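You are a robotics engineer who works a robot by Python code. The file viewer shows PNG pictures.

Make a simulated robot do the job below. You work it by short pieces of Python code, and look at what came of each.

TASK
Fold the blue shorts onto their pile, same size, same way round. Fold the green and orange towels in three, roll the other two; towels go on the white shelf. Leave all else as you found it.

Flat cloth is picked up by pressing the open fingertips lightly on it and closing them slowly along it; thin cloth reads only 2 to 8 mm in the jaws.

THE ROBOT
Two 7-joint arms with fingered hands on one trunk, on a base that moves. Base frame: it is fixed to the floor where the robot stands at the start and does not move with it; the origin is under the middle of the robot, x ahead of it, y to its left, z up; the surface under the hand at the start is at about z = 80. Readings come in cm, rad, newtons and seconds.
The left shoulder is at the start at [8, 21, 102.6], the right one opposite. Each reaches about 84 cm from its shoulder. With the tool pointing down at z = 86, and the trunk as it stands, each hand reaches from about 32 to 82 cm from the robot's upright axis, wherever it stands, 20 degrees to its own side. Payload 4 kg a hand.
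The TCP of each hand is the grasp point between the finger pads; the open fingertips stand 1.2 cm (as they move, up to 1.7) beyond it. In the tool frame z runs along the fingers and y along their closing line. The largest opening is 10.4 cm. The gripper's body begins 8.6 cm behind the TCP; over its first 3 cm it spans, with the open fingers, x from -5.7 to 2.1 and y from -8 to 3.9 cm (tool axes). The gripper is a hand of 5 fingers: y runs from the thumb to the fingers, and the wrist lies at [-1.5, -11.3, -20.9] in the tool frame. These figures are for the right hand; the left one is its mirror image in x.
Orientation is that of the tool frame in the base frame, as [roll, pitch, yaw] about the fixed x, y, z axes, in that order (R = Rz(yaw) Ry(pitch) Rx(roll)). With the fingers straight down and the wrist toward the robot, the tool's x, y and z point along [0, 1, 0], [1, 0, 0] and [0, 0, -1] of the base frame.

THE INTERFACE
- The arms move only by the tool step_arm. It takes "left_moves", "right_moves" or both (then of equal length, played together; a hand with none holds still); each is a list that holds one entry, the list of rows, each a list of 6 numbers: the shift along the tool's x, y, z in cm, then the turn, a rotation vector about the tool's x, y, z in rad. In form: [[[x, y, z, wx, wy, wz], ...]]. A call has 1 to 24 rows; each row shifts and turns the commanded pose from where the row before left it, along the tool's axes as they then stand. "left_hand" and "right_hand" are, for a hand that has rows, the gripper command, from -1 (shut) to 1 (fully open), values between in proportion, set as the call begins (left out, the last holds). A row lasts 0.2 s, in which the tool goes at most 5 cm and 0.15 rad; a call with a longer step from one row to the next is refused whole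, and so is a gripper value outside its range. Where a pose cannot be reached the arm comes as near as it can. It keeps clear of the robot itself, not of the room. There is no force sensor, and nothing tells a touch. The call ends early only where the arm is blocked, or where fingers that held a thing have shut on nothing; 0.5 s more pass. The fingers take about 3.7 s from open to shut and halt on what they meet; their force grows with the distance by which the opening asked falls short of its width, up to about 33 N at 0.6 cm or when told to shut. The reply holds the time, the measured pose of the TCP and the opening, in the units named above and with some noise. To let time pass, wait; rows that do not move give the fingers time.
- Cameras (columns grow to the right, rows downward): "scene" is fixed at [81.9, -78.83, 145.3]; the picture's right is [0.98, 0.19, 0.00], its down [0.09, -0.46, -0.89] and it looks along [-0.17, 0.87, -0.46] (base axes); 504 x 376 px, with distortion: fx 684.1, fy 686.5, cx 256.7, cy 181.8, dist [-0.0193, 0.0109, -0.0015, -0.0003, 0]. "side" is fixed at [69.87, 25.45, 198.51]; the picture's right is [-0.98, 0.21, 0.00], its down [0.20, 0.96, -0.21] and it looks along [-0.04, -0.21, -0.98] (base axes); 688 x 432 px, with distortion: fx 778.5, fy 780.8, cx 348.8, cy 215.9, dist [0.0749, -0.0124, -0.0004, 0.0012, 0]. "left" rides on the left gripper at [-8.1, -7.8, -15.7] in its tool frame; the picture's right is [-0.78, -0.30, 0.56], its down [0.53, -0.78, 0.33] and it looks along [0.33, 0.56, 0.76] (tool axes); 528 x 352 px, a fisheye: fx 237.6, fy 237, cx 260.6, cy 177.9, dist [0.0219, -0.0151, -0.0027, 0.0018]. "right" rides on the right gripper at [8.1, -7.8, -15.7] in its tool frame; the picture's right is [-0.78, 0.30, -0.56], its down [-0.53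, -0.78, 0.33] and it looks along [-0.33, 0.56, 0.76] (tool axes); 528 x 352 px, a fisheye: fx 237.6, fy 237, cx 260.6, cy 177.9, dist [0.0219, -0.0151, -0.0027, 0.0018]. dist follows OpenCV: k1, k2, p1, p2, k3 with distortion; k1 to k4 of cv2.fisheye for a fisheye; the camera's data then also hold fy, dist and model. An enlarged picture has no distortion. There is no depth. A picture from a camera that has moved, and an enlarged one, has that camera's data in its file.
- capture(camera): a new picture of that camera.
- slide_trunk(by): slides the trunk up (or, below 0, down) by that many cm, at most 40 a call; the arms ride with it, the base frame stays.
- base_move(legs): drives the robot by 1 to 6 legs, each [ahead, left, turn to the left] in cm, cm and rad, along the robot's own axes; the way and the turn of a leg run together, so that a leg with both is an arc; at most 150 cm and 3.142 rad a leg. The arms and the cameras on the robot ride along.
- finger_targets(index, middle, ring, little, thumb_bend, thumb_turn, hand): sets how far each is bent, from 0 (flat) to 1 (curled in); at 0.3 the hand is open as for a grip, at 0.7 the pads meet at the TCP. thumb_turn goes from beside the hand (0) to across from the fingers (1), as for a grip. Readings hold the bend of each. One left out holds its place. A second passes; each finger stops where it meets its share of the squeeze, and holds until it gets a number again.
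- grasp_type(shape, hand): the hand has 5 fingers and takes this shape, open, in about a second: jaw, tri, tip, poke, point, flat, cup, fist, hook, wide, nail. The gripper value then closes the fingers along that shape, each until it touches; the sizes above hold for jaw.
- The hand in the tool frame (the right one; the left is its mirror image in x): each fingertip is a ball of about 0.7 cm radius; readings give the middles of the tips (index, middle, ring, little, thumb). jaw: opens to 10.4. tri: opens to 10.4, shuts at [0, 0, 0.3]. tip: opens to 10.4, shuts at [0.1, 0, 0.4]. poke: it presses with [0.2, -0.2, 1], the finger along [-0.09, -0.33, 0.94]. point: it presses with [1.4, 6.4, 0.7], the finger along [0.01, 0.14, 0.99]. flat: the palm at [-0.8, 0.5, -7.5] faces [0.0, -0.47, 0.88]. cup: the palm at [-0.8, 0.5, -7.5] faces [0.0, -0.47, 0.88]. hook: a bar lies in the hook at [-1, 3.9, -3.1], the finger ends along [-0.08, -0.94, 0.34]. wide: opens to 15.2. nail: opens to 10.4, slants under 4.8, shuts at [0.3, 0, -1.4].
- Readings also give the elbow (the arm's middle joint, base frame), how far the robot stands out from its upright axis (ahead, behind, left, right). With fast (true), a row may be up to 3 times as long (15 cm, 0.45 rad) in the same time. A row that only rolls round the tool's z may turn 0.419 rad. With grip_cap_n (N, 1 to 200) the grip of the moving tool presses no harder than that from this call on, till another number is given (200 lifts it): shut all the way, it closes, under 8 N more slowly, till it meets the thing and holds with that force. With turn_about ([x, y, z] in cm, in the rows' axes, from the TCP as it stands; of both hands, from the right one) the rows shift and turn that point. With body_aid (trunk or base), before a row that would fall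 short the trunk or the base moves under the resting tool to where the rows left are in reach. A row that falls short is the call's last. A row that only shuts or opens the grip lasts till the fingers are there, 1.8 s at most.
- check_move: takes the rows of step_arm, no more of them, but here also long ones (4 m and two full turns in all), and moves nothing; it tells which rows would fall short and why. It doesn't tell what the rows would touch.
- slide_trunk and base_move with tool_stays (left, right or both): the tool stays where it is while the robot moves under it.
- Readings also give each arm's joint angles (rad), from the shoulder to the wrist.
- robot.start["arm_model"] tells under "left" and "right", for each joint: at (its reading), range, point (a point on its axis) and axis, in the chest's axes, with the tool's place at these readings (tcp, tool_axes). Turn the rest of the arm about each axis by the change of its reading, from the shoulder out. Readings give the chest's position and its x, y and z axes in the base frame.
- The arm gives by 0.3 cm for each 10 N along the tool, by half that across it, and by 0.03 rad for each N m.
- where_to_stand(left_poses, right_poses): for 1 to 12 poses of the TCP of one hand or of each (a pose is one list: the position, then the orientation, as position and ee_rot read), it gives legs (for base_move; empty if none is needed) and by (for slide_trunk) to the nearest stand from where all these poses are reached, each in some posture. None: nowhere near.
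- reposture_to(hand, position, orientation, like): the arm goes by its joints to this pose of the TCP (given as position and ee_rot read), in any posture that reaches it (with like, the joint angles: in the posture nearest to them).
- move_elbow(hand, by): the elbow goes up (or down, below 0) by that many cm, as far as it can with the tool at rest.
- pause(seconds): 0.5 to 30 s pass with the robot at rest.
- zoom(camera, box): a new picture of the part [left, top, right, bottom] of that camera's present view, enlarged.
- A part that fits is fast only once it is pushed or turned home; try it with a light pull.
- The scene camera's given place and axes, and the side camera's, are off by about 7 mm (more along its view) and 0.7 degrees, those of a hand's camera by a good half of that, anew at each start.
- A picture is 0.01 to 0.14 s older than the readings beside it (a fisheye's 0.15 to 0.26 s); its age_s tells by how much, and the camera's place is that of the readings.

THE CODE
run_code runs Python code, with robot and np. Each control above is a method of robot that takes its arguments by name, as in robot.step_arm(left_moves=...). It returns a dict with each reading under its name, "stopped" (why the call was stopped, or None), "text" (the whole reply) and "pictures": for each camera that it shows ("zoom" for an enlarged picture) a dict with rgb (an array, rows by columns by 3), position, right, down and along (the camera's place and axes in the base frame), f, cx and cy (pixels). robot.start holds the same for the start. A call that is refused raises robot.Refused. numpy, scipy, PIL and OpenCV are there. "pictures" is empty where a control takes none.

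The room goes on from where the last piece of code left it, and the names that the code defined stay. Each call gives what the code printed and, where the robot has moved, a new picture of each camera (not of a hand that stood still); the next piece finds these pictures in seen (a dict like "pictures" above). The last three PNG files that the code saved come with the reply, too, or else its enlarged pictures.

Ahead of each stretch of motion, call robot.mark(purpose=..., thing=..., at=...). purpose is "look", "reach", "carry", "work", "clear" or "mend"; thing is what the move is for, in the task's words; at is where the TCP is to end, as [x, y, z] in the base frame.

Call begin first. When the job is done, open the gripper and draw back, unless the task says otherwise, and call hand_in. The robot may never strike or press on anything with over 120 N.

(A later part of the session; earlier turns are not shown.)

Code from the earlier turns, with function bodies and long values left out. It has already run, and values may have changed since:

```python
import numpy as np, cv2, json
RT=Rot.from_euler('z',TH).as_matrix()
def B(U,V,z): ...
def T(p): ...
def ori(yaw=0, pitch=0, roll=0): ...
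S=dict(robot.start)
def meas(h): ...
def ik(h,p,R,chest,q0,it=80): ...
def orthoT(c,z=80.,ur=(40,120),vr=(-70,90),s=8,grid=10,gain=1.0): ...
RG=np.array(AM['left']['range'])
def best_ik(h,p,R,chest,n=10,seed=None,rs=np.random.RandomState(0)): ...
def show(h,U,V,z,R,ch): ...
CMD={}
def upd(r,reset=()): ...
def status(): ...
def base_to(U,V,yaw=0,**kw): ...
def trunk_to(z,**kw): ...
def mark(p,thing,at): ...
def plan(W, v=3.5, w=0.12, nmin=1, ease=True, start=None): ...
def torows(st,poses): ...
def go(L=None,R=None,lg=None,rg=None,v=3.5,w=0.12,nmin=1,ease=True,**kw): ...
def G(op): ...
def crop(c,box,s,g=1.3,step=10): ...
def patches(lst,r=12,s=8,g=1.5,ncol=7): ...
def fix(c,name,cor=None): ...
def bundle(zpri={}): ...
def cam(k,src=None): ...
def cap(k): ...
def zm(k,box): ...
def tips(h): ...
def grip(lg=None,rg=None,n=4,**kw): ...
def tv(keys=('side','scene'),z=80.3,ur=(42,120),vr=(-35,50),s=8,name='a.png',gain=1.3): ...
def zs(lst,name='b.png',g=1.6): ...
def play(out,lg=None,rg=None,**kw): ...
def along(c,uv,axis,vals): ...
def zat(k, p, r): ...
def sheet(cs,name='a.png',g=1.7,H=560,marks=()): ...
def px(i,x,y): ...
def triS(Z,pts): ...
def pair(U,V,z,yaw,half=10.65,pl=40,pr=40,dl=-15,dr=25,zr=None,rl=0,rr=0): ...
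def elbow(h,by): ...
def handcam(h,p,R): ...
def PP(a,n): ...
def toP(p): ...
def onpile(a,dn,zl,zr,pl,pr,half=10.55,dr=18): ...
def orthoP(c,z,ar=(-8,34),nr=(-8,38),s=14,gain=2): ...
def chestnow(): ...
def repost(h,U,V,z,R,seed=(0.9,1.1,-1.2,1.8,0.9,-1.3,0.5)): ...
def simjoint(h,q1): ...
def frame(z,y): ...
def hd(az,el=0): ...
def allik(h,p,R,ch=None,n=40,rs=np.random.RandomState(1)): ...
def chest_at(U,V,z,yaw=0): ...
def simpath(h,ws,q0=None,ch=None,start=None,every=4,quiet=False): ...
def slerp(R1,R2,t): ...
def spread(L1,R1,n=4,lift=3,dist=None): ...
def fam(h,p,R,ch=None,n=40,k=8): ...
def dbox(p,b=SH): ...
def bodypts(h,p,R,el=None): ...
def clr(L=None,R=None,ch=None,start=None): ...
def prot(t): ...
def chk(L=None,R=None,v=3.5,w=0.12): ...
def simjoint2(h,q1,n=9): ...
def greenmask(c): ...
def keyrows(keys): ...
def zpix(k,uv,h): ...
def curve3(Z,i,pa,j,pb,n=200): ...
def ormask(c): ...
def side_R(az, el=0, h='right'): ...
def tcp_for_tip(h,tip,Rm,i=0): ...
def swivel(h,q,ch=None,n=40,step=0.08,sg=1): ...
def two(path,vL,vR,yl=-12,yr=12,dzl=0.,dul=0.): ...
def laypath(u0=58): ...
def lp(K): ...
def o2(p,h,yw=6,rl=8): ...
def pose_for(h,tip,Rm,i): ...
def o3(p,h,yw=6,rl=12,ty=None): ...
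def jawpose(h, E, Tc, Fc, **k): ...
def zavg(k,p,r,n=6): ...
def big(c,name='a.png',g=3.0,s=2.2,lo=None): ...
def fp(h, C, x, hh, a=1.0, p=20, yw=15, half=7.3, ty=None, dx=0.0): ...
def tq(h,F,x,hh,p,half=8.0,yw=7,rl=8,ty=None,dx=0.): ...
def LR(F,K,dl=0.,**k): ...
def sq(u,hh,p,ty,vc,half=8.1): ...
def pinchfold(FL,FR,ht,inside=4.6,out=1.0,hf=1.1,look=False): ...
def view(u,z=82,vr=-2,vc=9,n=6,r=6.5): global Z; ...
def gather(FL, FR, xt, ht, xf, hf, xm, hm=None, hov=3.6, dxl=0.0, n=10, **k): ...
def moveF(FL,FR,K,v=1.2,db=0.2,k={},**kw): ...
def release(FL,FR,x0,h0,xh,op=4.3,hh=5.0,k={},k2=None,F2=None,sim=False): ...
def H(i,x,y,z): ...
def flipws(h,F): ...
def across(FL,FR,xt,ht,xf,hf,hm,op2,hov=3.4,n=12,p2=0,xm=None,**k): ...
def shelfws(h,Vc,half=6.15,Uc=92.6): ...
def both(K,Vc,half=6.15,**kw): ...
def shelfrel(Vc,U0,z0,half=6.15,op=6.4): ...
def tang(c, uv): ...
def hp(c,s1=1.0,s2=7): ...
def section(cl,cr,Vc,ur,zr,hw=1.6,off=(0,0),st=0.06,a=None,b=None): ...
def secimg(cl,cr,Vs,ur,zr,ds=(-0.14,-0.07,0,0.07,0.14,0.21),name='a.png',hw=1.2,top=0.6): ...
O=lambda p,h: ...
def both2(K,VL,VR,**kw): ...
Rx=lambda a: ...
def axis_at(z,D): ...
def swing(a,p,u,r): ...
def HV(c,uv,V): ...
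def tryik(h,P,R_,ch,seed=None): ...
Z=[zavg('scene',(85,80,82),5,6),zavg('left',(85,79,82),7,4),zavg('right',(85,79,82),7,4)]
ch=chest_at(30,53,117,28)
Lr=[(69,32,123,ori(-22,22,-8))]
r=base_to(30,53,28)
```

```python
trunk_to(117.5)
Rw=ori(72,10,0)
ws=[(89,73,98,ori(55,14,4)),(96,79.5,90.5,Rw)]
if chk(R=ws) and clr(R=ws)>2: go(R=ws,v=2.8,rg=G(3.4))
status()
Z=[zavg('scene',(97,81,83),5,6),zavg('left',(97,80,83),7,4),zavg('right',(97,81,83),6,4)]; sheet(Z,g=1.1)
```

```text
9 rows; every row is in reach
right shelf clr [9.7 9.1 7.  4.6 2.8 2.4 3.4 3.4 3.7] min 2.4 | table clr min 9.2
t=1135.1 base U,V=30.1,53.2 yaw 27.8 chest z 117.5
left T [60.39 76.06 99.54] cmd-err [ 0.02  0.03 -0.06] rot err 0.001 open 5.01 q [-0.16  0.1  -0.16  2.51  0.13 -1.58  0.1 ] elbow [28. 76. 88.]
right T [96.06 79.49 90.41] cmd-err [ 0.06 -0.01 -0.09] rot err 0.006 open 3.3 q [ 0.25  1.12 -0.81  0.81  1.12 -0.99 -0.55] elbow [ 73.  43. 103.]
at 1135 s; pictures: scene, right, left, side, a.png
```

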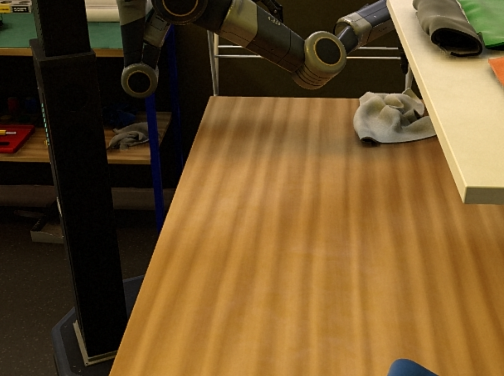

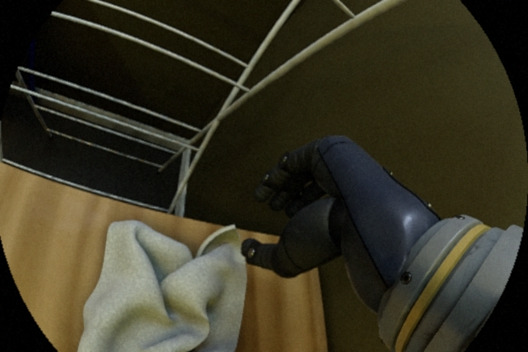

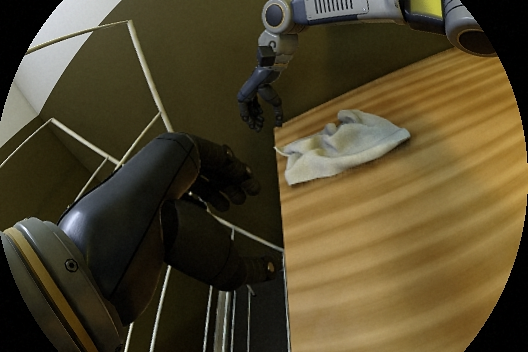

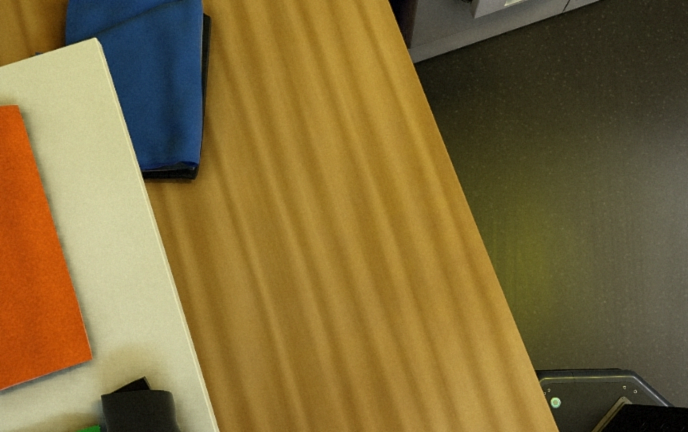

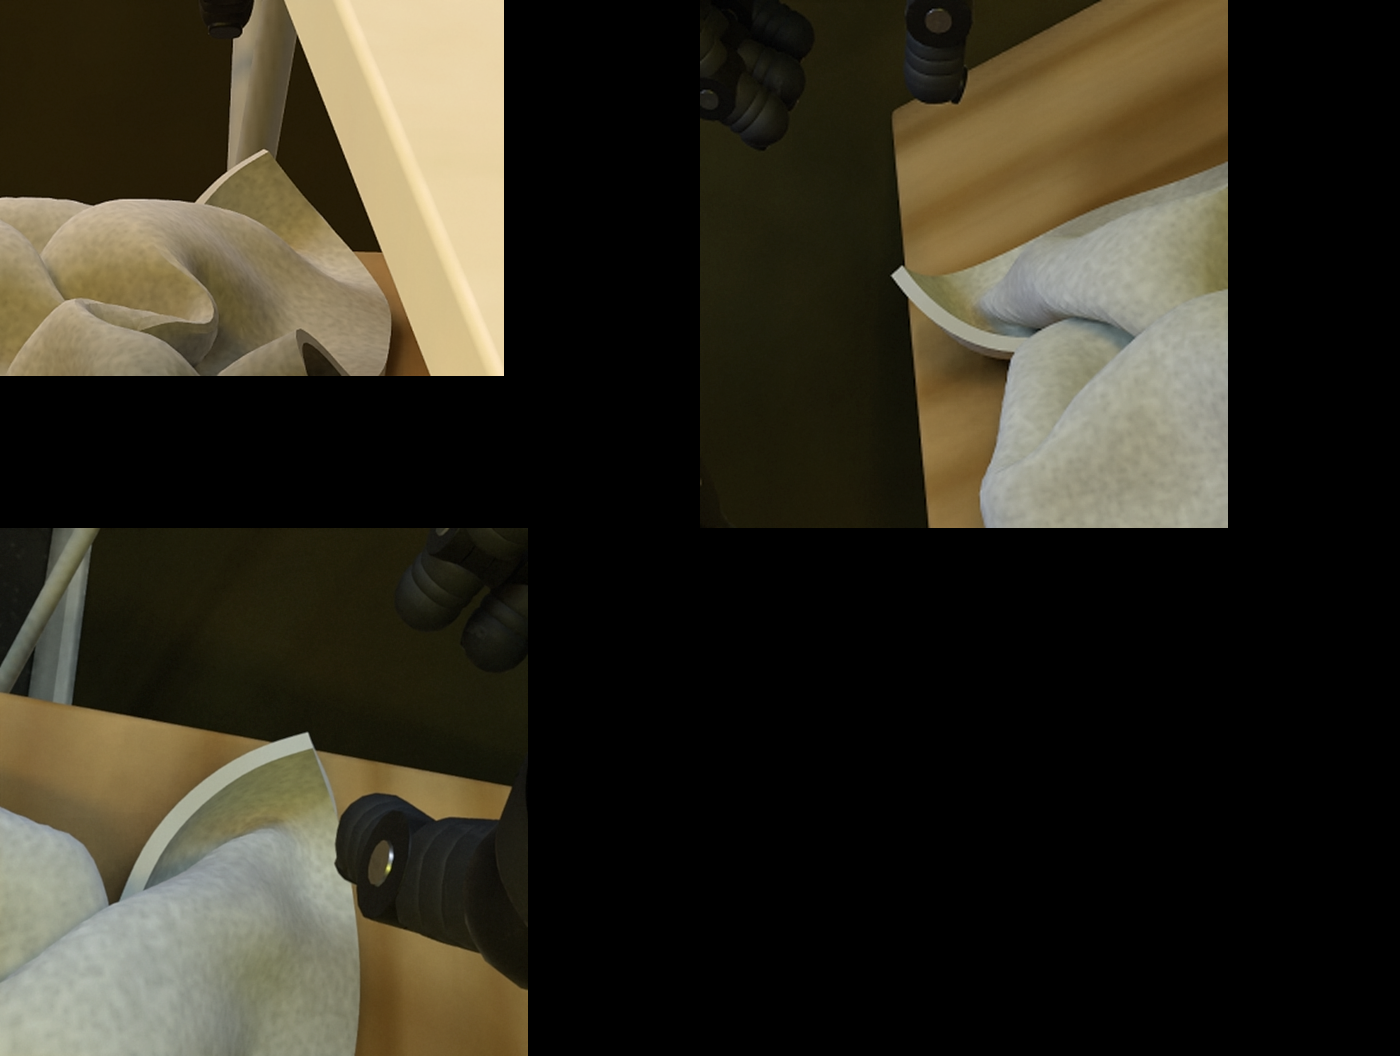

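```python
print('tip',triS(Z,{0:(266,153),1:(899,271),2:(310,740)}))
print('thumb',triS(Z,{0:(226,22),1:(934,78),2:(365,835)}),tips('right')[4])
for a,b in [((215,188),[(899,271),(925,305),(960,332),(1000,347)]),((310,215),[(902,267),(940,275),(985,265),(1050,236),(1100,210)]),((352,255),[(902,267),(940,275),(985,265),(1050,236),(1100,210),(1200,175)])]:
    best=None
    for j in range(len(b)-1):
        for t in np.linspace(0,1,12):
            p=np.array(b[j])*(1-t)+np.array(b[j+1])*t; X,e=triS(Z,{0:a,1:tuple(p)})
            if best is None or e[0]<best[1][0]: best=(X,e)
    print(a,best)
print('hump',triS(Z,{1:(1040,240),2:(262,838)}))
```

```text
tip (array([97.2, 81.5, 84. ]), [0.15, 0.1, 0.08])
thumb (array([95.1, 77.4, 89.7]), [0.07, 0.12, 0.13]) [95.36 77.34 89.76]
(215, 188) (array([95.8, 81.1, 83.2]), [0.01, 0.01])
(310, 215) (array([98.7, 81.1, 82.4]), [0.0, 0.0])
(352, 255) (array([100. ,  80.6,  81.3]), [0.0, 0.0])
hump (array([95.9, 78.1, 83.8]), [0.82, 0.82])
at 1135 s; pictures: none, as the robot has not moved
```

```python
Rw=ori(76,6,0)
ws=[(97.3,82.0,86,Rw),(97.45,82.2,82.8,Rw)]; w2=[(97.15,80.9,82.75,Rw)]; w3=[(94,79,89,ori(68,12,0))]
if chk(R=ws+w2+w3) and clr(R=ws+w2+w3)>2:
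    go(R=ws,v=1.5); print(tips('right'))
    go(R=w2,nmin=6,ease=False,rg=-1,grip_cap_n=20); print(S['right_opening'])
    if S['right_opening']>0.6: grip(rg=-1,n=2)
    Z0=[zavg('left',(97,80,83),7,2)]
    mark('carry','white towel',(72,58,122))
    go(R=w3,v=1.8)
status()
Z=[zavg('scene',(94,79,87),7,4),zavg('left',(94,79,87),8,3),zavg('right',(94,79,87),7,3)]+Z0; sheet(Z,g=1.2)
```

```text
7 rows; every row is in reach
right shelf clr [4.5 6.  7.3 7.7 7.3 6.7 6.3] min 4.5 | table clr min 5.6
[[ 97.56  84.73  82.57]
 [ 99.21  84.17  82.6 ]
 [100.85  83.86  82.98]
 [102.29  83.65  84.21]
 [ 97.01  79.9   82.2 ]]
0.0
t=1141.6 base U,V=30.1,53.2 yaw 27.8 chest z 117.5
left T [60.42 76.07 99.52] cmd-err [ 0.05  0.04 -0.08] rot err 0.001 open 5.01 q [-0.16  0.1  -0.16  2.51  0.13 -1.58  0.1 ] elbow [28. 76. 88.]
right T [94.03 78.97 88.83] cmd-err [ 0.03 -0.03 -0.17] rot err 0.005 open 0.0 q [ 0.32  1.01 -0.86  1.    1.   -0.94 -0.39] elbow [ 72.  41. 100.]
at 1142 s; pictures: scene, right, side, a.png
```

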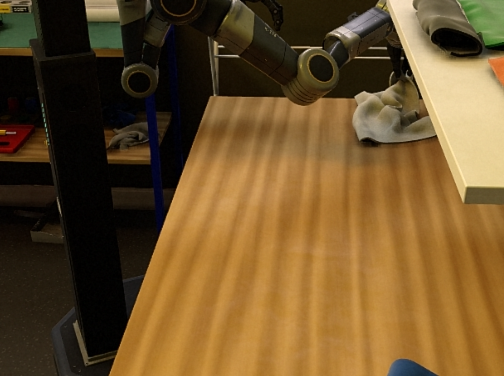

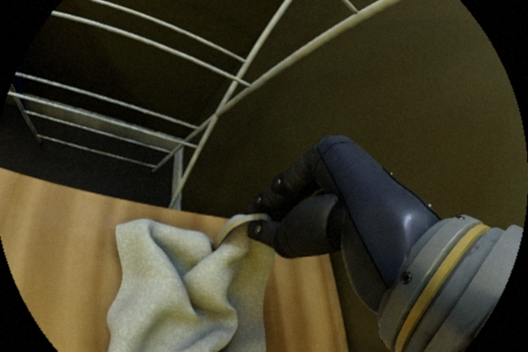

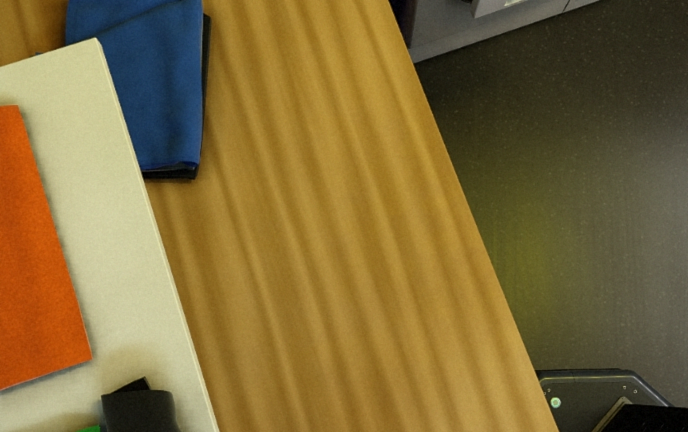

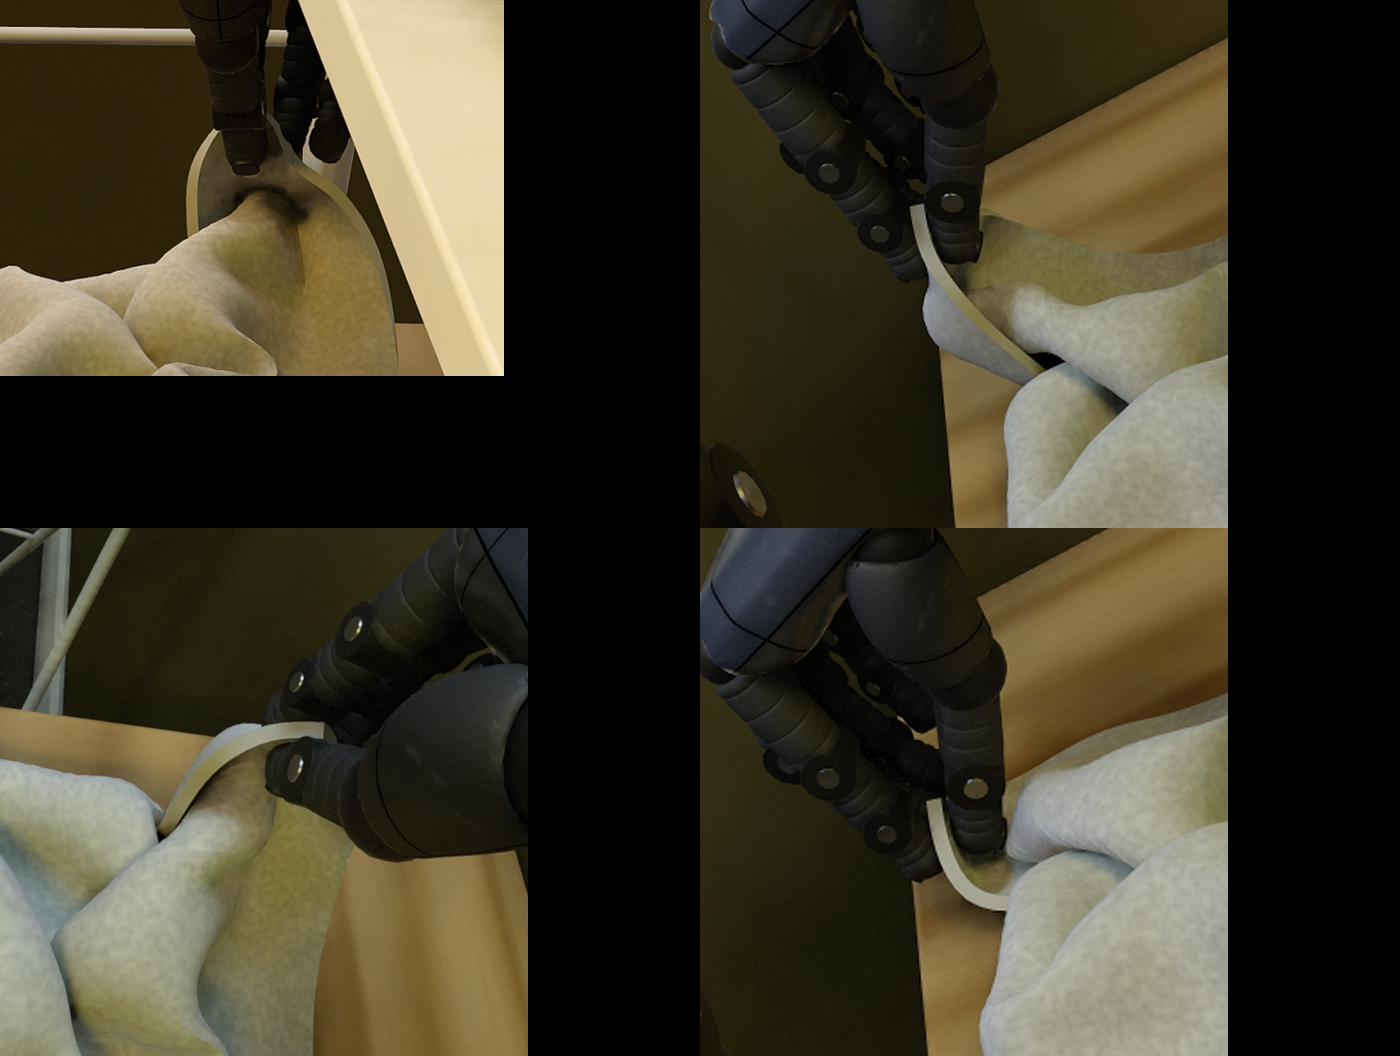

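```python
ws=[(87,75,97,ori(56,18,0)),(79,70,104,ori(45,24,0))]
if chk(R=ws) and clr(R=ws)>2:
    mark('carry','white towel',(68,2,127.5))
    go(R=ws,v=2.6); trunk_to(141)
status()
Z=[cap('scene'),cap('left')]; sheet(Z,g=1.2)
```

```text
9 rows; every row is in reach
right shelf clr [ 6.   5.5  5.6  6.5  8.   9.9 11.9 13.8 14.5] min 5.5 | table clr min 10.4
t=1147.7 base U,V=30.1,53.2 yaw 27.8 chest z 141.0
left T [ 60.47  76.08 122.95] cmd-err [0. 0. 0.] rot err 0.000 open 5.01 q [-0.18  0.1  -0.15  2.51  0.13 -1.57  0.1 ] elbow [ 28.  76. 111.]
right T [ 79.14  70.09 127.23] cmd-err [0. 0. 0.] rot err 0.000 open 0.0 q [ 0.52  0.8  -0.92  2.1   0.34 -1.49  0.49] elbow [ 68.  36. 119.]
at 1148 s; pictures: scene, right, left, side, a.png
```

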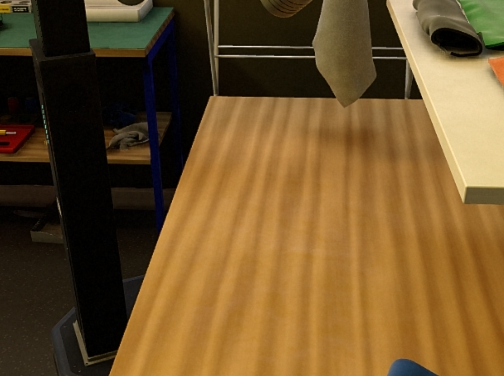

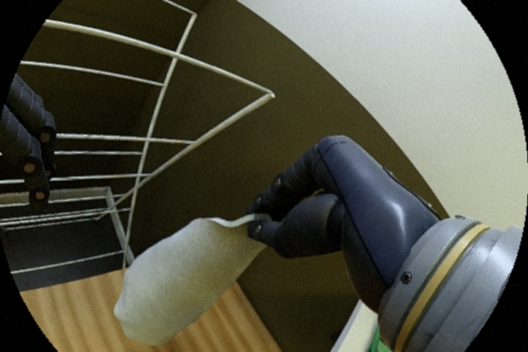

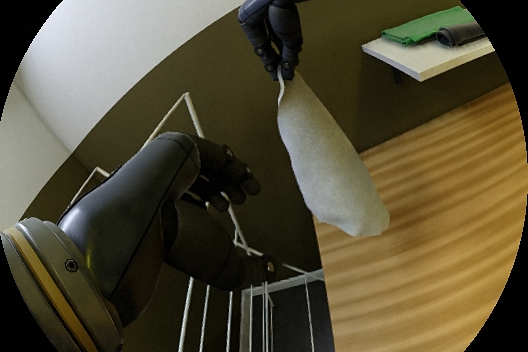

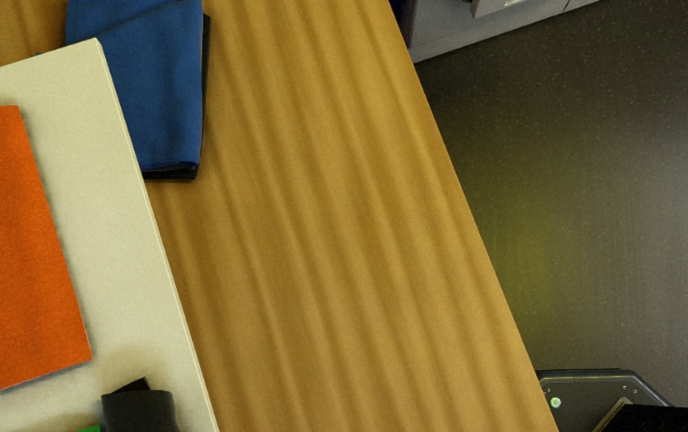

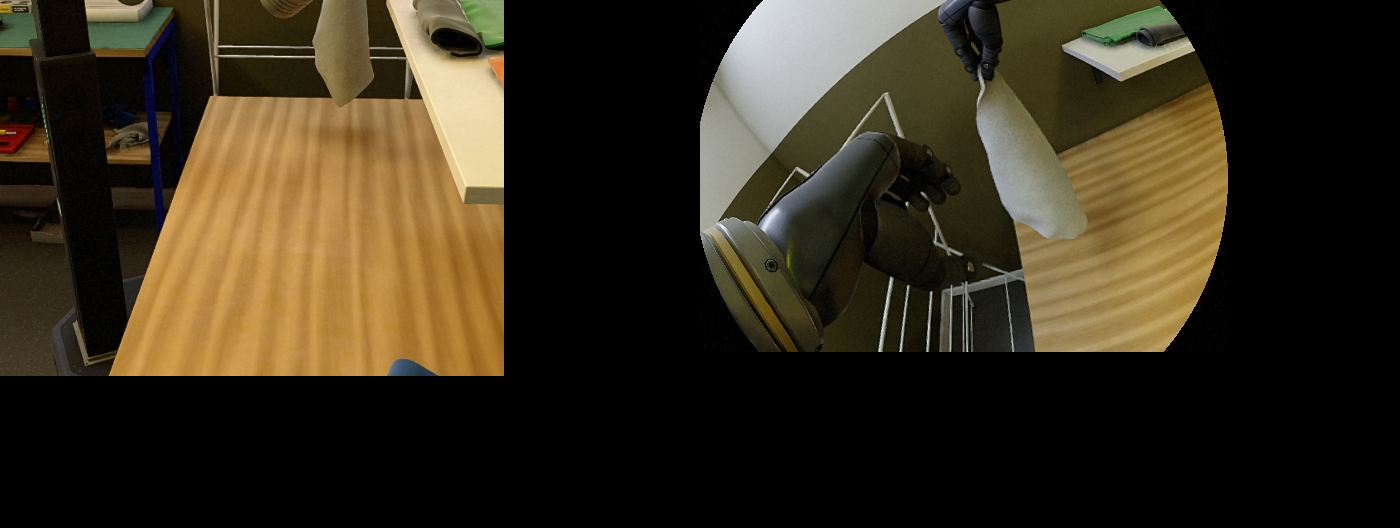

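```python
r=base_to(17,10,0); print(r['stopped']); status()
robot.pause(seconds=1.0)
Z=[zavg('scene',(68,2,105),22,2),zavg('left',(68,2,108),20,2),zavg('right',(68,2,108),14,2),zat('side',(68,2,108),14)]; sheet(Z,g=1.2)
```

```text
None
t=1155.5 base U,V=16.6,8.8 yaw 0.3 chest z 141.0
left T [ 54.62  15.05 123.02] cmd-err [0. 0. 0.] rot err 0.000 open 5.01 q [-0.18  0.1  -0.15  2.51  0.13 -1.58  0.1 ] elbow [ 26.  30. 111.]
right T [ 68.43   1.12 127.36] cmd-err [0. 0. 0.] rot err 0.000 open 0.0 q [ 0.52  0.81 -0.92  2.1   0.35 -1.49  0.49] elbow [ 42. -24. 119.]
at 1161 s; pictures: scene, right, left, side, a.png
```

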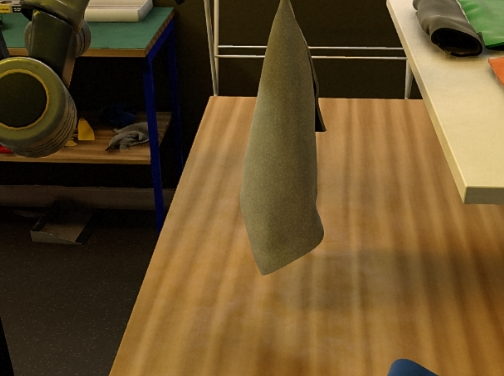

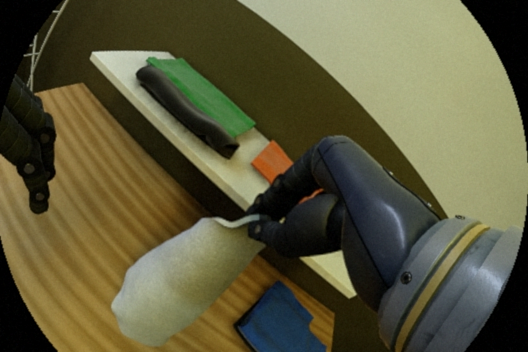

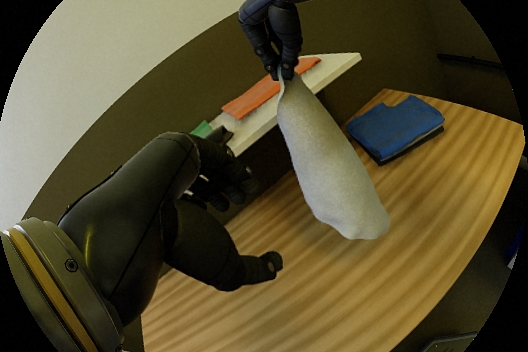

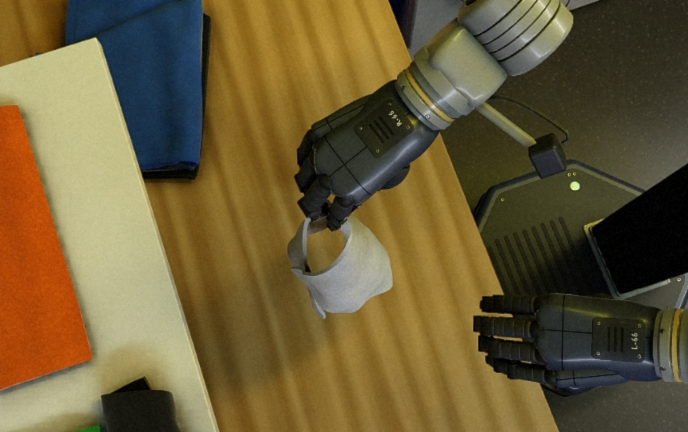

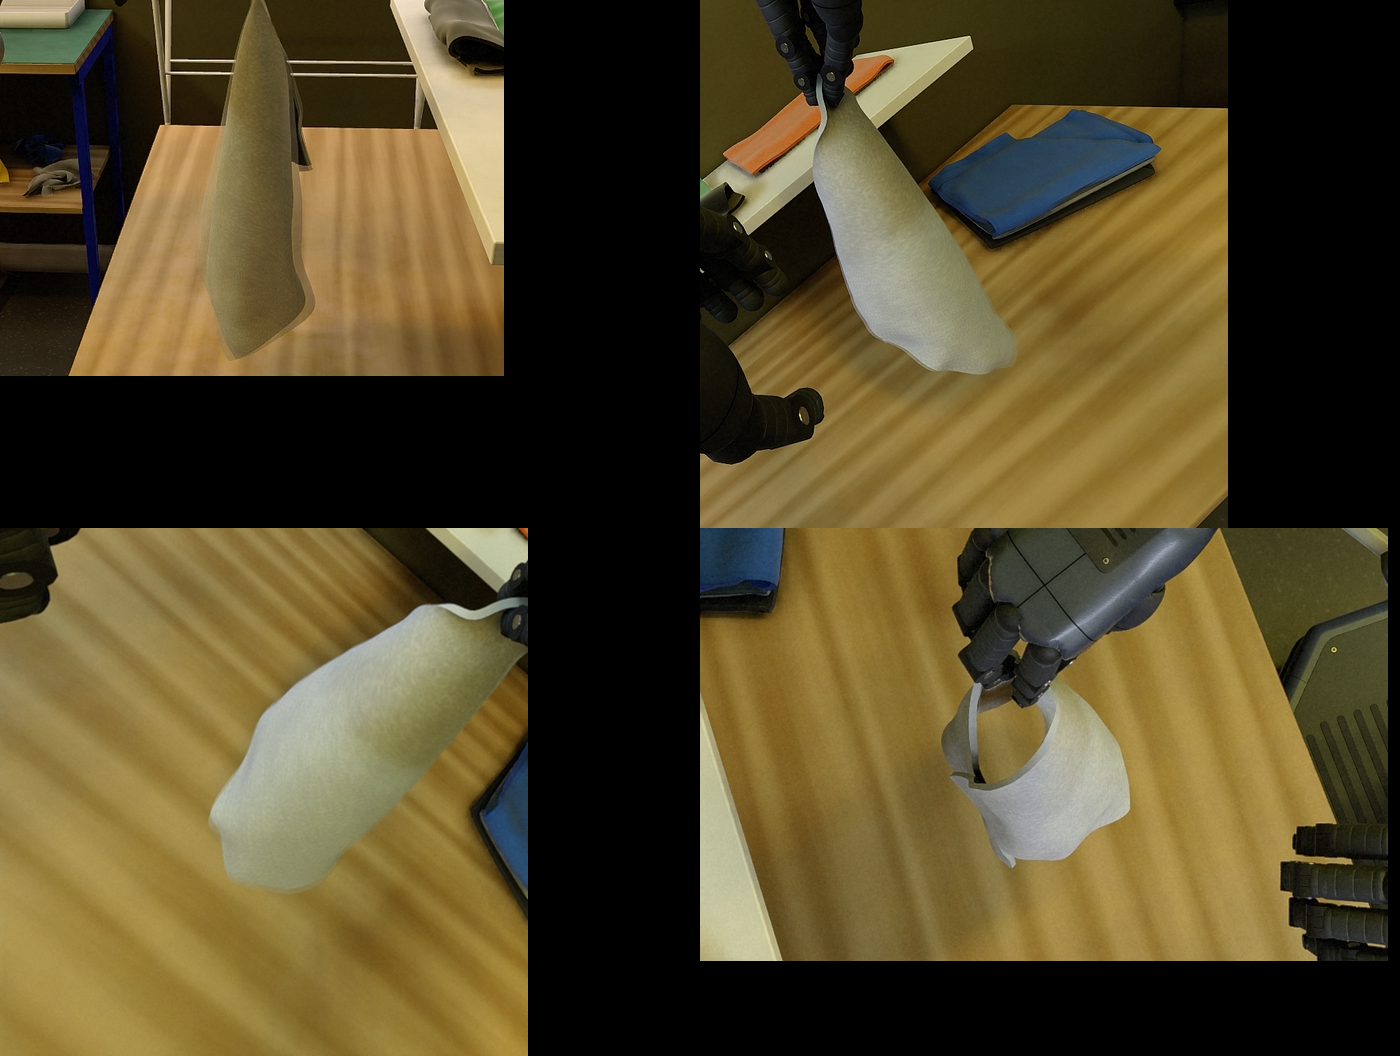

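```python
Z=[zat('scene',(72,3,112),9),zat('side',(72,4,110),8),zat('scene',(70,3,95),12),zat('left',(69,3,112),12)]; sheet(Z,g=1.3)
ch=chestnow()
for P in [(62,2,127),(66,-4,127)]:
  for p in (0,25,45):
    q=np.array(S['right_joint angles']); row=[]
    for y in range(20,181,10):
        q,e,pts=ik('right',B(*P),ori(y,p,0),ch,q,60); m=np.minimum(q-RG[:,0],RG[:,1]-q).min()
        if e>0.3 or m<0.05: break
    print('right',P,'pitch',p,'max yaw',y-10,T(pts[3]).round(0))
for P in [(60,8,108),(56,6,108),(64,4,108)]:
  for el in (0,-20,-40):
    q=np.array(S['left_joint angles'])
    for az in range(-40,-181,-10):
        q,e,pts=ik('left',B(*P),side_R(az,el,'left'),ch,q,100); m=np.minimum(q-RG[:,0],RG[:,1]-q).min()
        if az<-70 and (e>0.3 or m<0.05): break
    print('left',P,'el',el,'min az',az+10,T(pts[3]).round(0))
```

```text
right (62, 2, 127) pitch 0 max yaw 10 [ 49. -22. 125.]
right (62, 2, 127) pitch 25 max yaw 120 [ 51. -24. 130.]
right (62, 2, 127) pitch 45 max yaw 120 [ 50. -25. 129.]
right (66, -4, 127) pitch 0 max yaw 100 [ 50. -26. 130.]
right (66, -4, 127) pitch 25 max yaw 110 [ 50. -27. 131.]
right (66, -4, 127) pitch 45 max yaw 110 [ 49. -28. 131.]
left (60, 8, 108) el 0 min az -90 [ 27.  44. 115.]
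left (60, 8, 108) el -20 min az -80 [ 29.  52. 122.]
left (60, 8, 108) el -40 min az -170 [ 48.  27. 122.]
left (56, 6, 108) el 0 min az -100 [ 27.  43. 114.]
left (56, 6, 108) el -20 min az -90 [ 30.  53. 123.]
left (56, 6, 108) el -40 min az -160 [ 41.  25. 116.]
left (64, 4, 108) el 0 min az -140 [ 51.  27. 126.]
left (64, 4, 108) el -20 min az -150 [ 52.  26. 128.]
left (64, 4, 108) el -40 min az -170 [ 52.  22. 132.]
at 1162 s; pictures: a.png
```

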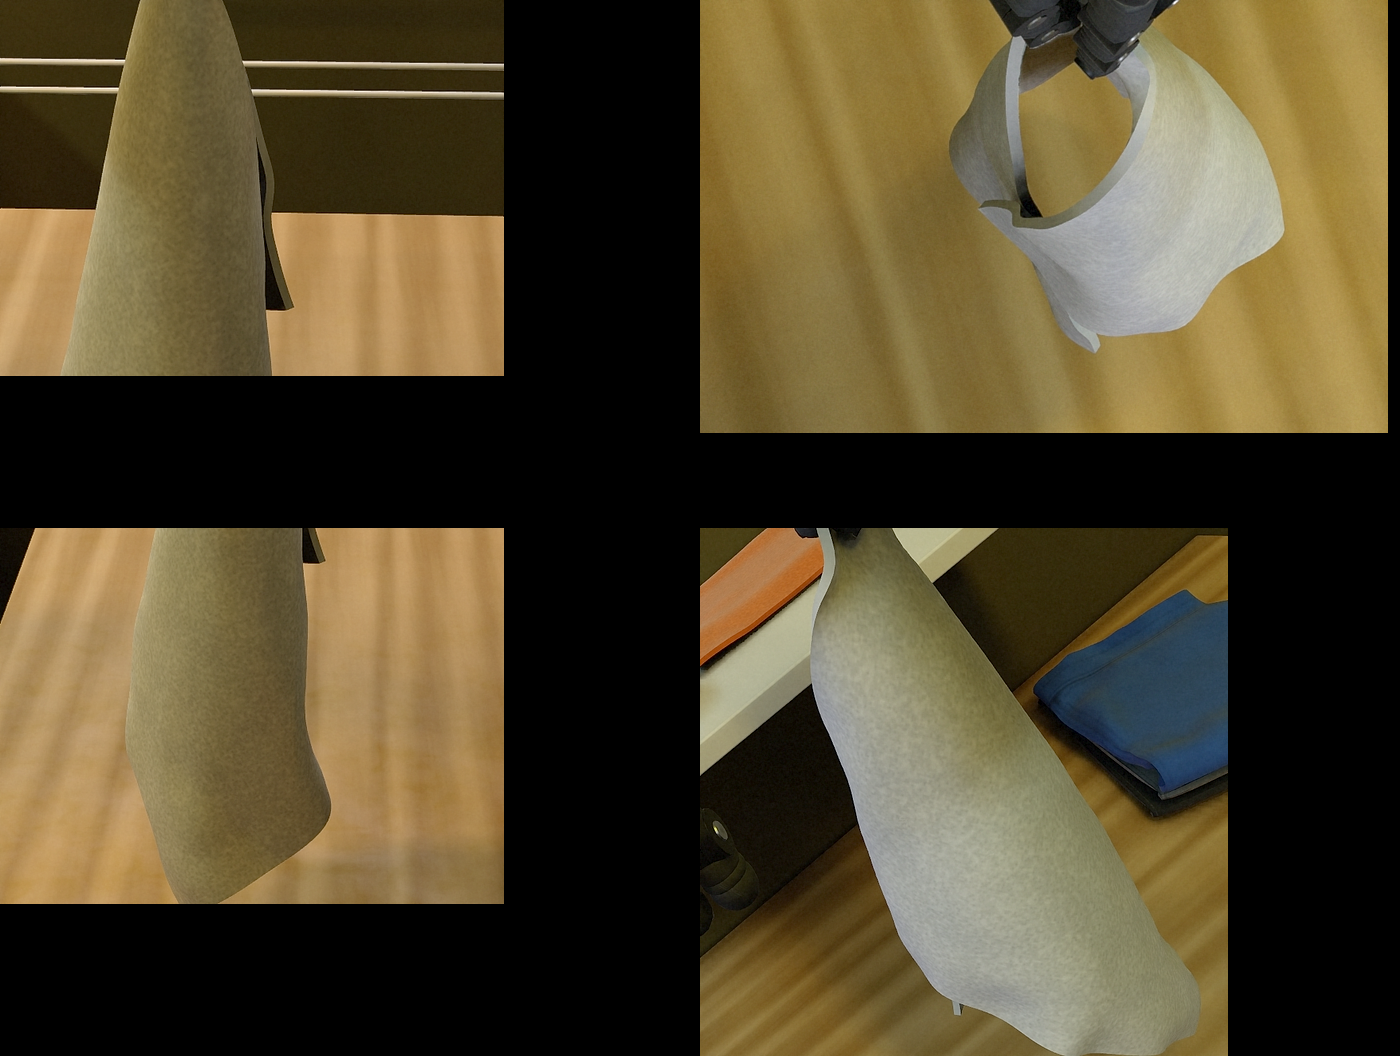

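```python
print(triS(Z,{0:(291,308),1:(982,207)}))
print(curve3(Z,0,[(283,275),(270,220),(271,180),(264,140),(255,105)],1,[(1148,110),(1130,160),(1090,205),(1040,226),(1018,215),(1005,203),(981,207)]))
print(triS(Z,{1:(1095,348),3:(957,1013)}))
for uv in [(1150,80),(1145,120),(1130,160),(1110,185),(1090,205),(1040,226)]: print(uv,[H(1,*uv,z)[:2].tolist() for z in (124,120,116,112)])
```

```text
(array([ 74.1,   2.3, 106.3]), [0.06, 0.06])
[[ 73.6   2.6 107.9   0. ]
 [ 72.8   3.6 110.3   0. ]
 [ 72.8   3.9 112.2   0. ]
 [ 72.4   4.6 113.9   0. ]
 [ 71.9   5.  115.5   0. ]]
(array([71.7,  7.7, 95.2]), [0.11, 0.11])
(1150, 80) [[67.5, 2.9], [67.3, 2.2], [67.0, 1.4], [66.8, 0.7]]
(1145, 120) [[68.1, 4.1], [67.8, 3.4], [67.6, 2.7], [67.4, 2.0]]
(1130, 160) [[68.9, 5.1], [68.7, 4.5], [68.6, 3.9], [68.4, 3.3]]
(1110, 185) [[69.8, 5.7], [69.6, 5.1], [69.5, 4.5], [69.4, 3.9]]
(1090, 205) [[70.5, 6.1], [70.5, 5.5], [70.4, 4.9], [70.3, 4.4]]
(1040, 226) [[72.2, 6.2], [72.2, 5.6], [72.2, 5.1], [72.2, 4.5]]
at 1162 s; pictures: none, as the robot has not moved
```

```python
Rr=[(64,0.5,127,ori(62,23,0)),(60,0,126.5,ori(107,22,0))]
RL=side_R(-136,-28,'left')
Ll=[(61,21,119,slerp(CMD['left'][1],RL,0.5)),(67,14,112.5,RL)]
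Lg=[(58.5,4.5,107,RL)]
for h,ws in(('right',Rr),('left',Ll+Lg)):
    q,mm,me=simpath(h,ws,every=4); print(h,mm,me)
chk(L=Ll,R=Rr); clr(L=Ll,R=Rr)
```

```text
[ 68.   1. 127.] [ 0.55  0.8  -0.91  2.1   0.41 -1.46  0.44] e0.0 elbow [ 42. -24. 119.]
  [ 66.   1. 127.] [ 0.74  0.8  -0.85  2.02  1.   -1.34 -0.08] e0.0 elbow [ 39. -27. 119.]
  [ 63.   0. 127.] [ 0.76  0.87 -0.8   1.81  1.5  -1.46 -0.56] e0.0 elbow [ 40. -29. 121.]
  [ 61.   0. 127.] [ 0.66  0.98 -0.78  1.55  1.8  -1.7  -0.92] e0.0 elbow [ 44. -28. 123.]
  [ 60.   0. 126.] [ 0.61  1.02 -0.78  1.47  1.86 -1.79 -1.02] e0.0 elbow [ 45. -28. 124.]
right 0.2202152601416072 0.006246076088267499
  [ 55.  16. 123.] [-0.1   0.13 -0.07  2.47  0.3  -1.61  0.04] e0.0 elbow [ 27.  30. 111.]
  [ 60.  21. 120.] [ 0.15  0.38  0.15  1.97  0.89 -1.86 -0.16] e0.0 elbow [ 34.  31. 113.]
  [ 66.  18. 115.] [ 0.11  0.61  0.14  1.29  1.04 -1.86 -0.27] e0.0 elbow [ 40.  31. 115.]
  [ 65.  10. 110.] [-0.02  0.63  0.13  0.97  1.11 -1.75 -0.35] e0.0 elbow [ 41.  29. 116.]
  [ 58.   5. 107.] [-0.17  0.4   0.11  1.2   1.15 -1.61 -0.3 ] e0.0 elbow [ 35.  28. 113.]
left 0.09222659884522644 0.01372914054752284
15 rows; every row is in reach
left shelf clr [29.7 28.4 26.8 25.2 23.6 22.1 20.6 19.2 17.8 16.4 14.9 13.5 12.3 11.4 10.1] min 10.1 | table clr min 29.3
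right shelf clr [22.5 22.7 22.9 23.1 23.4 23.7 24.  24.4 24.8 25.2 25.8 26.3 26.7 26.5 26.5] min 22.5 | table clr min 33.5
at 1162 s; pictures: scene, side
```

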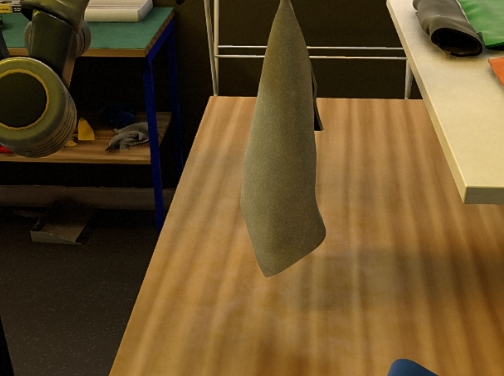

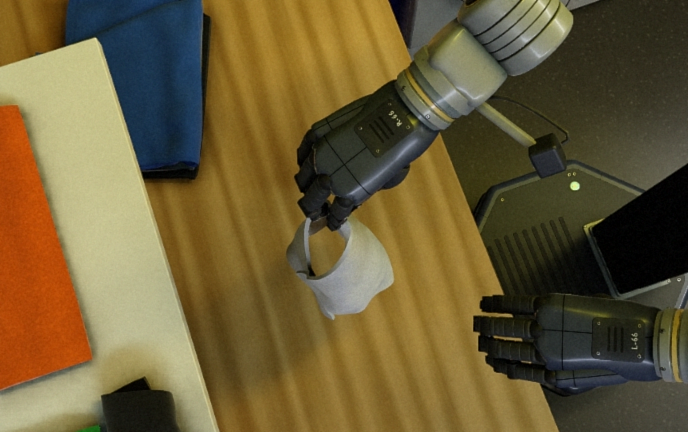

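```python
Ll=[(58.5,21,118.5,slerp(CMD['left'][1],RL,0.5)),(64.5,14.5,111.5,RL)]
mark('reach','white towel',(58.5,4.5,107))
if chk(L=Ll,R=Rr): go(L=Ll,R=Rr,v=2.0,w=0.085,lg=G(3.6))
robot.pause(seconds=2.0)
status()
Z=[zat('scene',(60,4,110),10),zat('side',(60,4,110),9),zat('left',(59,5,108),9),zat('right',(59,4,110),10)]; sheet(Z,g=1.3)
```

```text
15 rows; every row is in reach
t=1166.8 base U,V=16.6,8.8 yaw 0.3 chest z 141.0
left T [ 64.55  14.59 111.44] cmd-err [ 0.05  0.09 -0.06] rot err 0.002 open 3.58 q [ 0.06  0.63  0.13  1.03  1.12 -1.86 -0.34] elbow [ 41.  31. 116.]
right T [ 59.95   0.   126.43] cmd-err [-0.05  0.   -0.07] rot err 0.004 open 0.0 q [ 0.61  1.   -0.76  1.49  1.85 -1.8  -1.01] elbow [ 45. -27. 124.]
at 1170 s; pictures: scene, right, left, side, a.png
```

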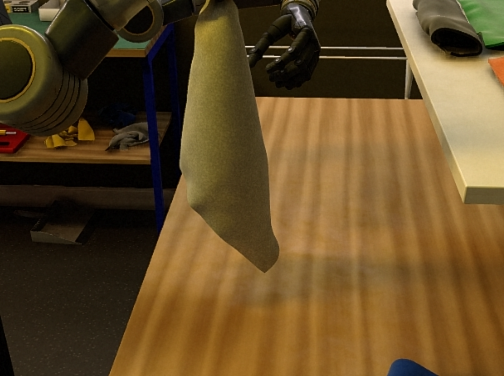

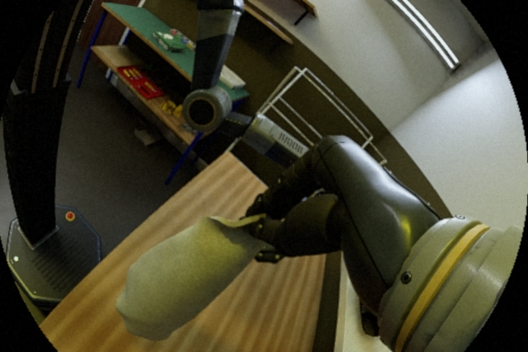

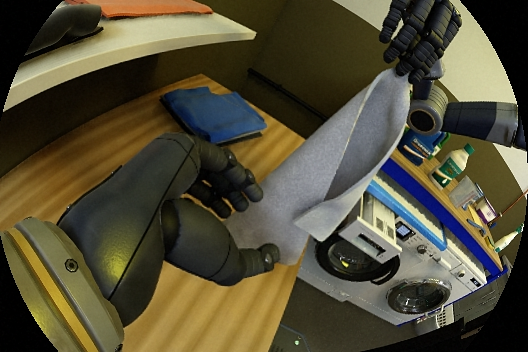

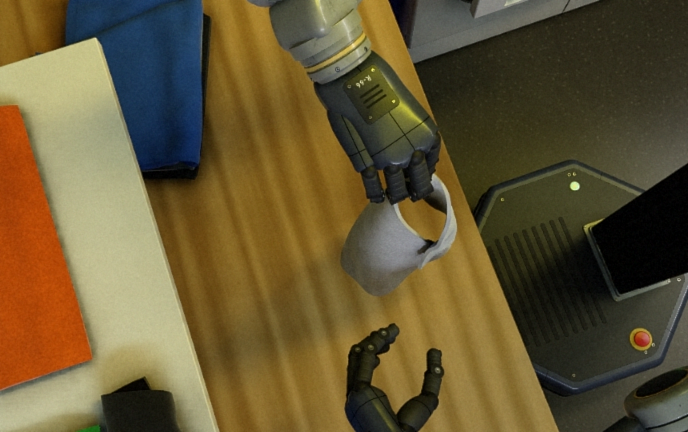

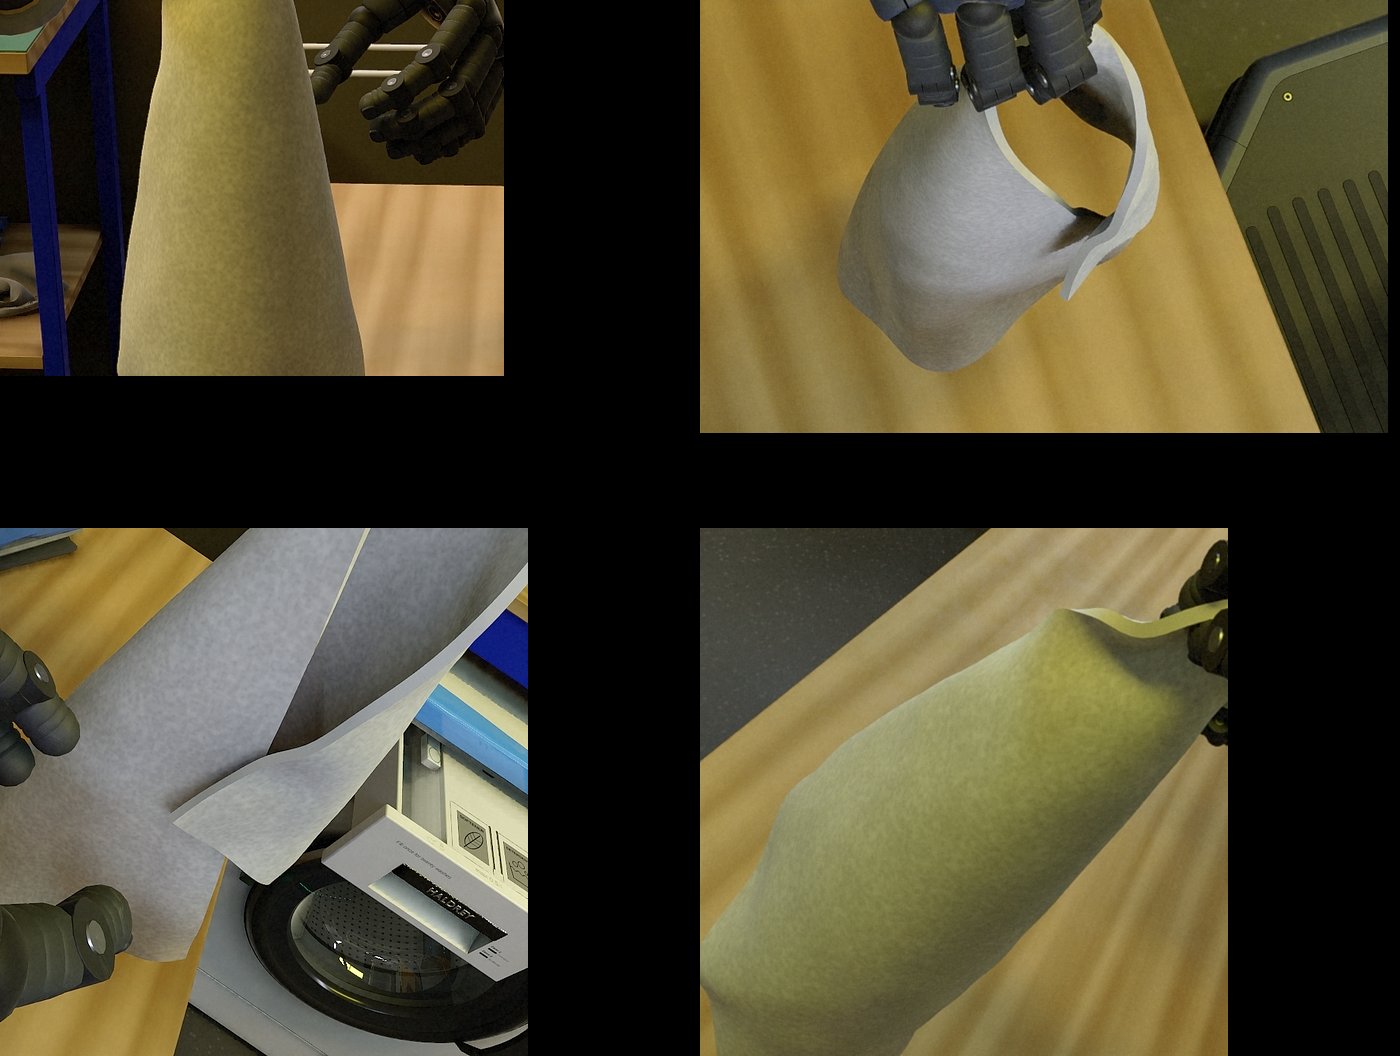

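```python
print(triS(Z,{1:(1066,296),2:(172,817)}))
print(curve3(Z,2,[(215,785),(262,765),(310,748),(400,690),(470,630)],1,[(1066,296),(1078,262),(1095,240),(1120,215),(1138,170),(1140,110)]))
print('thumb',triS(Z,{0:(325,80),2:(105,915)}),tips('left'))
ca=zavg('left',(58,4,107),6,2); cs=zavg('side',(58,4,107),5,3); sheet([ca,cs],'b.png',g=1.2)
```

```text
(array([ 59.9,   6.8, 105.9]), [0.17, 0.17])
[[ 59.8   6.8 108.5   0. ]
 [ 58.9   5.8 109.7   0. ]
 [ 58.    5.3 111.2   0. ]
 [ 57.2   4.7 114.7   0. ]
 [ 57.1   4.4 117.5   0. ]]
thumb (array([ 62.6,  16.7, 111.9]), [0.09, 0.09]) [[ 65.86  12.34 111.85]
 [ 66.44  12.9  110.26]
 [ 67.26  13.63 109.04]
 [ 68.7   14.69 108.27]
 [ 62.52  16.29 111.32]]
at 1170 s; pictures: b.png
```

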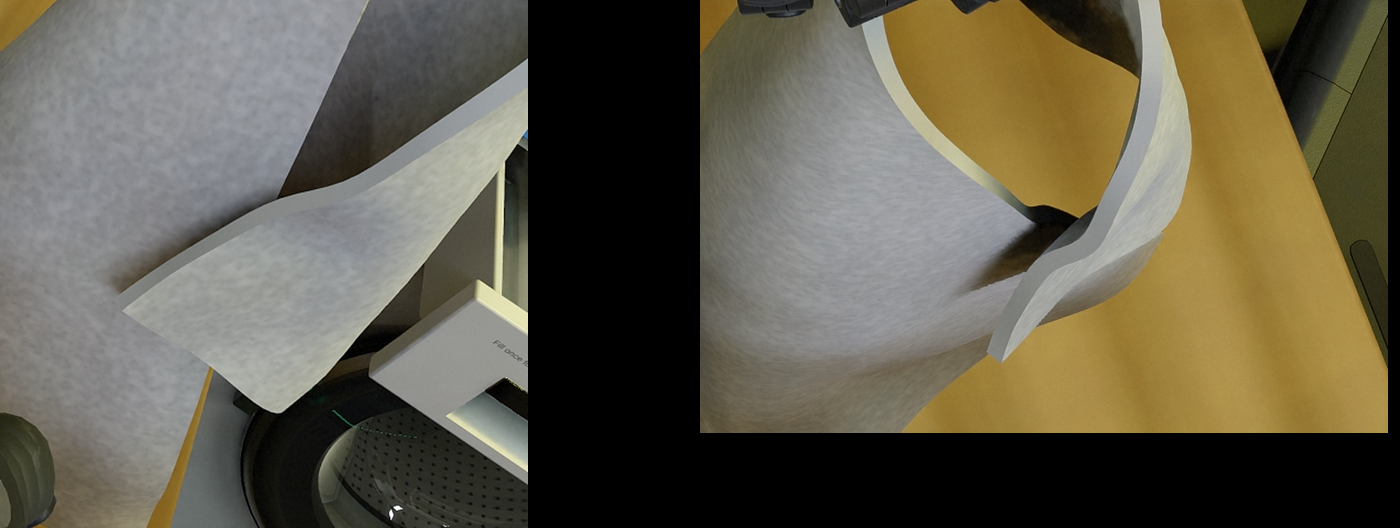

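```python
P=np.array([58.1,4.7,107.4]); zz=RT.T@RL@[0,0,1.]; yy=RT.T@RL@[0,1.,0]; print(zz.round(2),yy.round(2))
w=[(*(P-1.7*yy-4.5*zz),RL),(*(P-1.55*yy-0.2*zz),RL)]
if chk(L=w): go(L=w,v=1.2)
print(tips('left'))
Z=[zat('side',(58,4,107),7),zat('left',(58,4,107),6)]; sheet(Z,g=1.3)
```

```text
[-0.64 -0.61 -0.47] [ 0.69 -0.72 -0.  ]
5 rows; every row is in reach
[[ 58.44   3.72 107.86]
 [ 59.02   4.28 106.27]
 [ 59.84   5.   105.05]
 [ 61.28   6.06 104.28]
 [ 55.1    7.67 107.32]]
at 1174 s; pictures: scene, left, side, a.png
```

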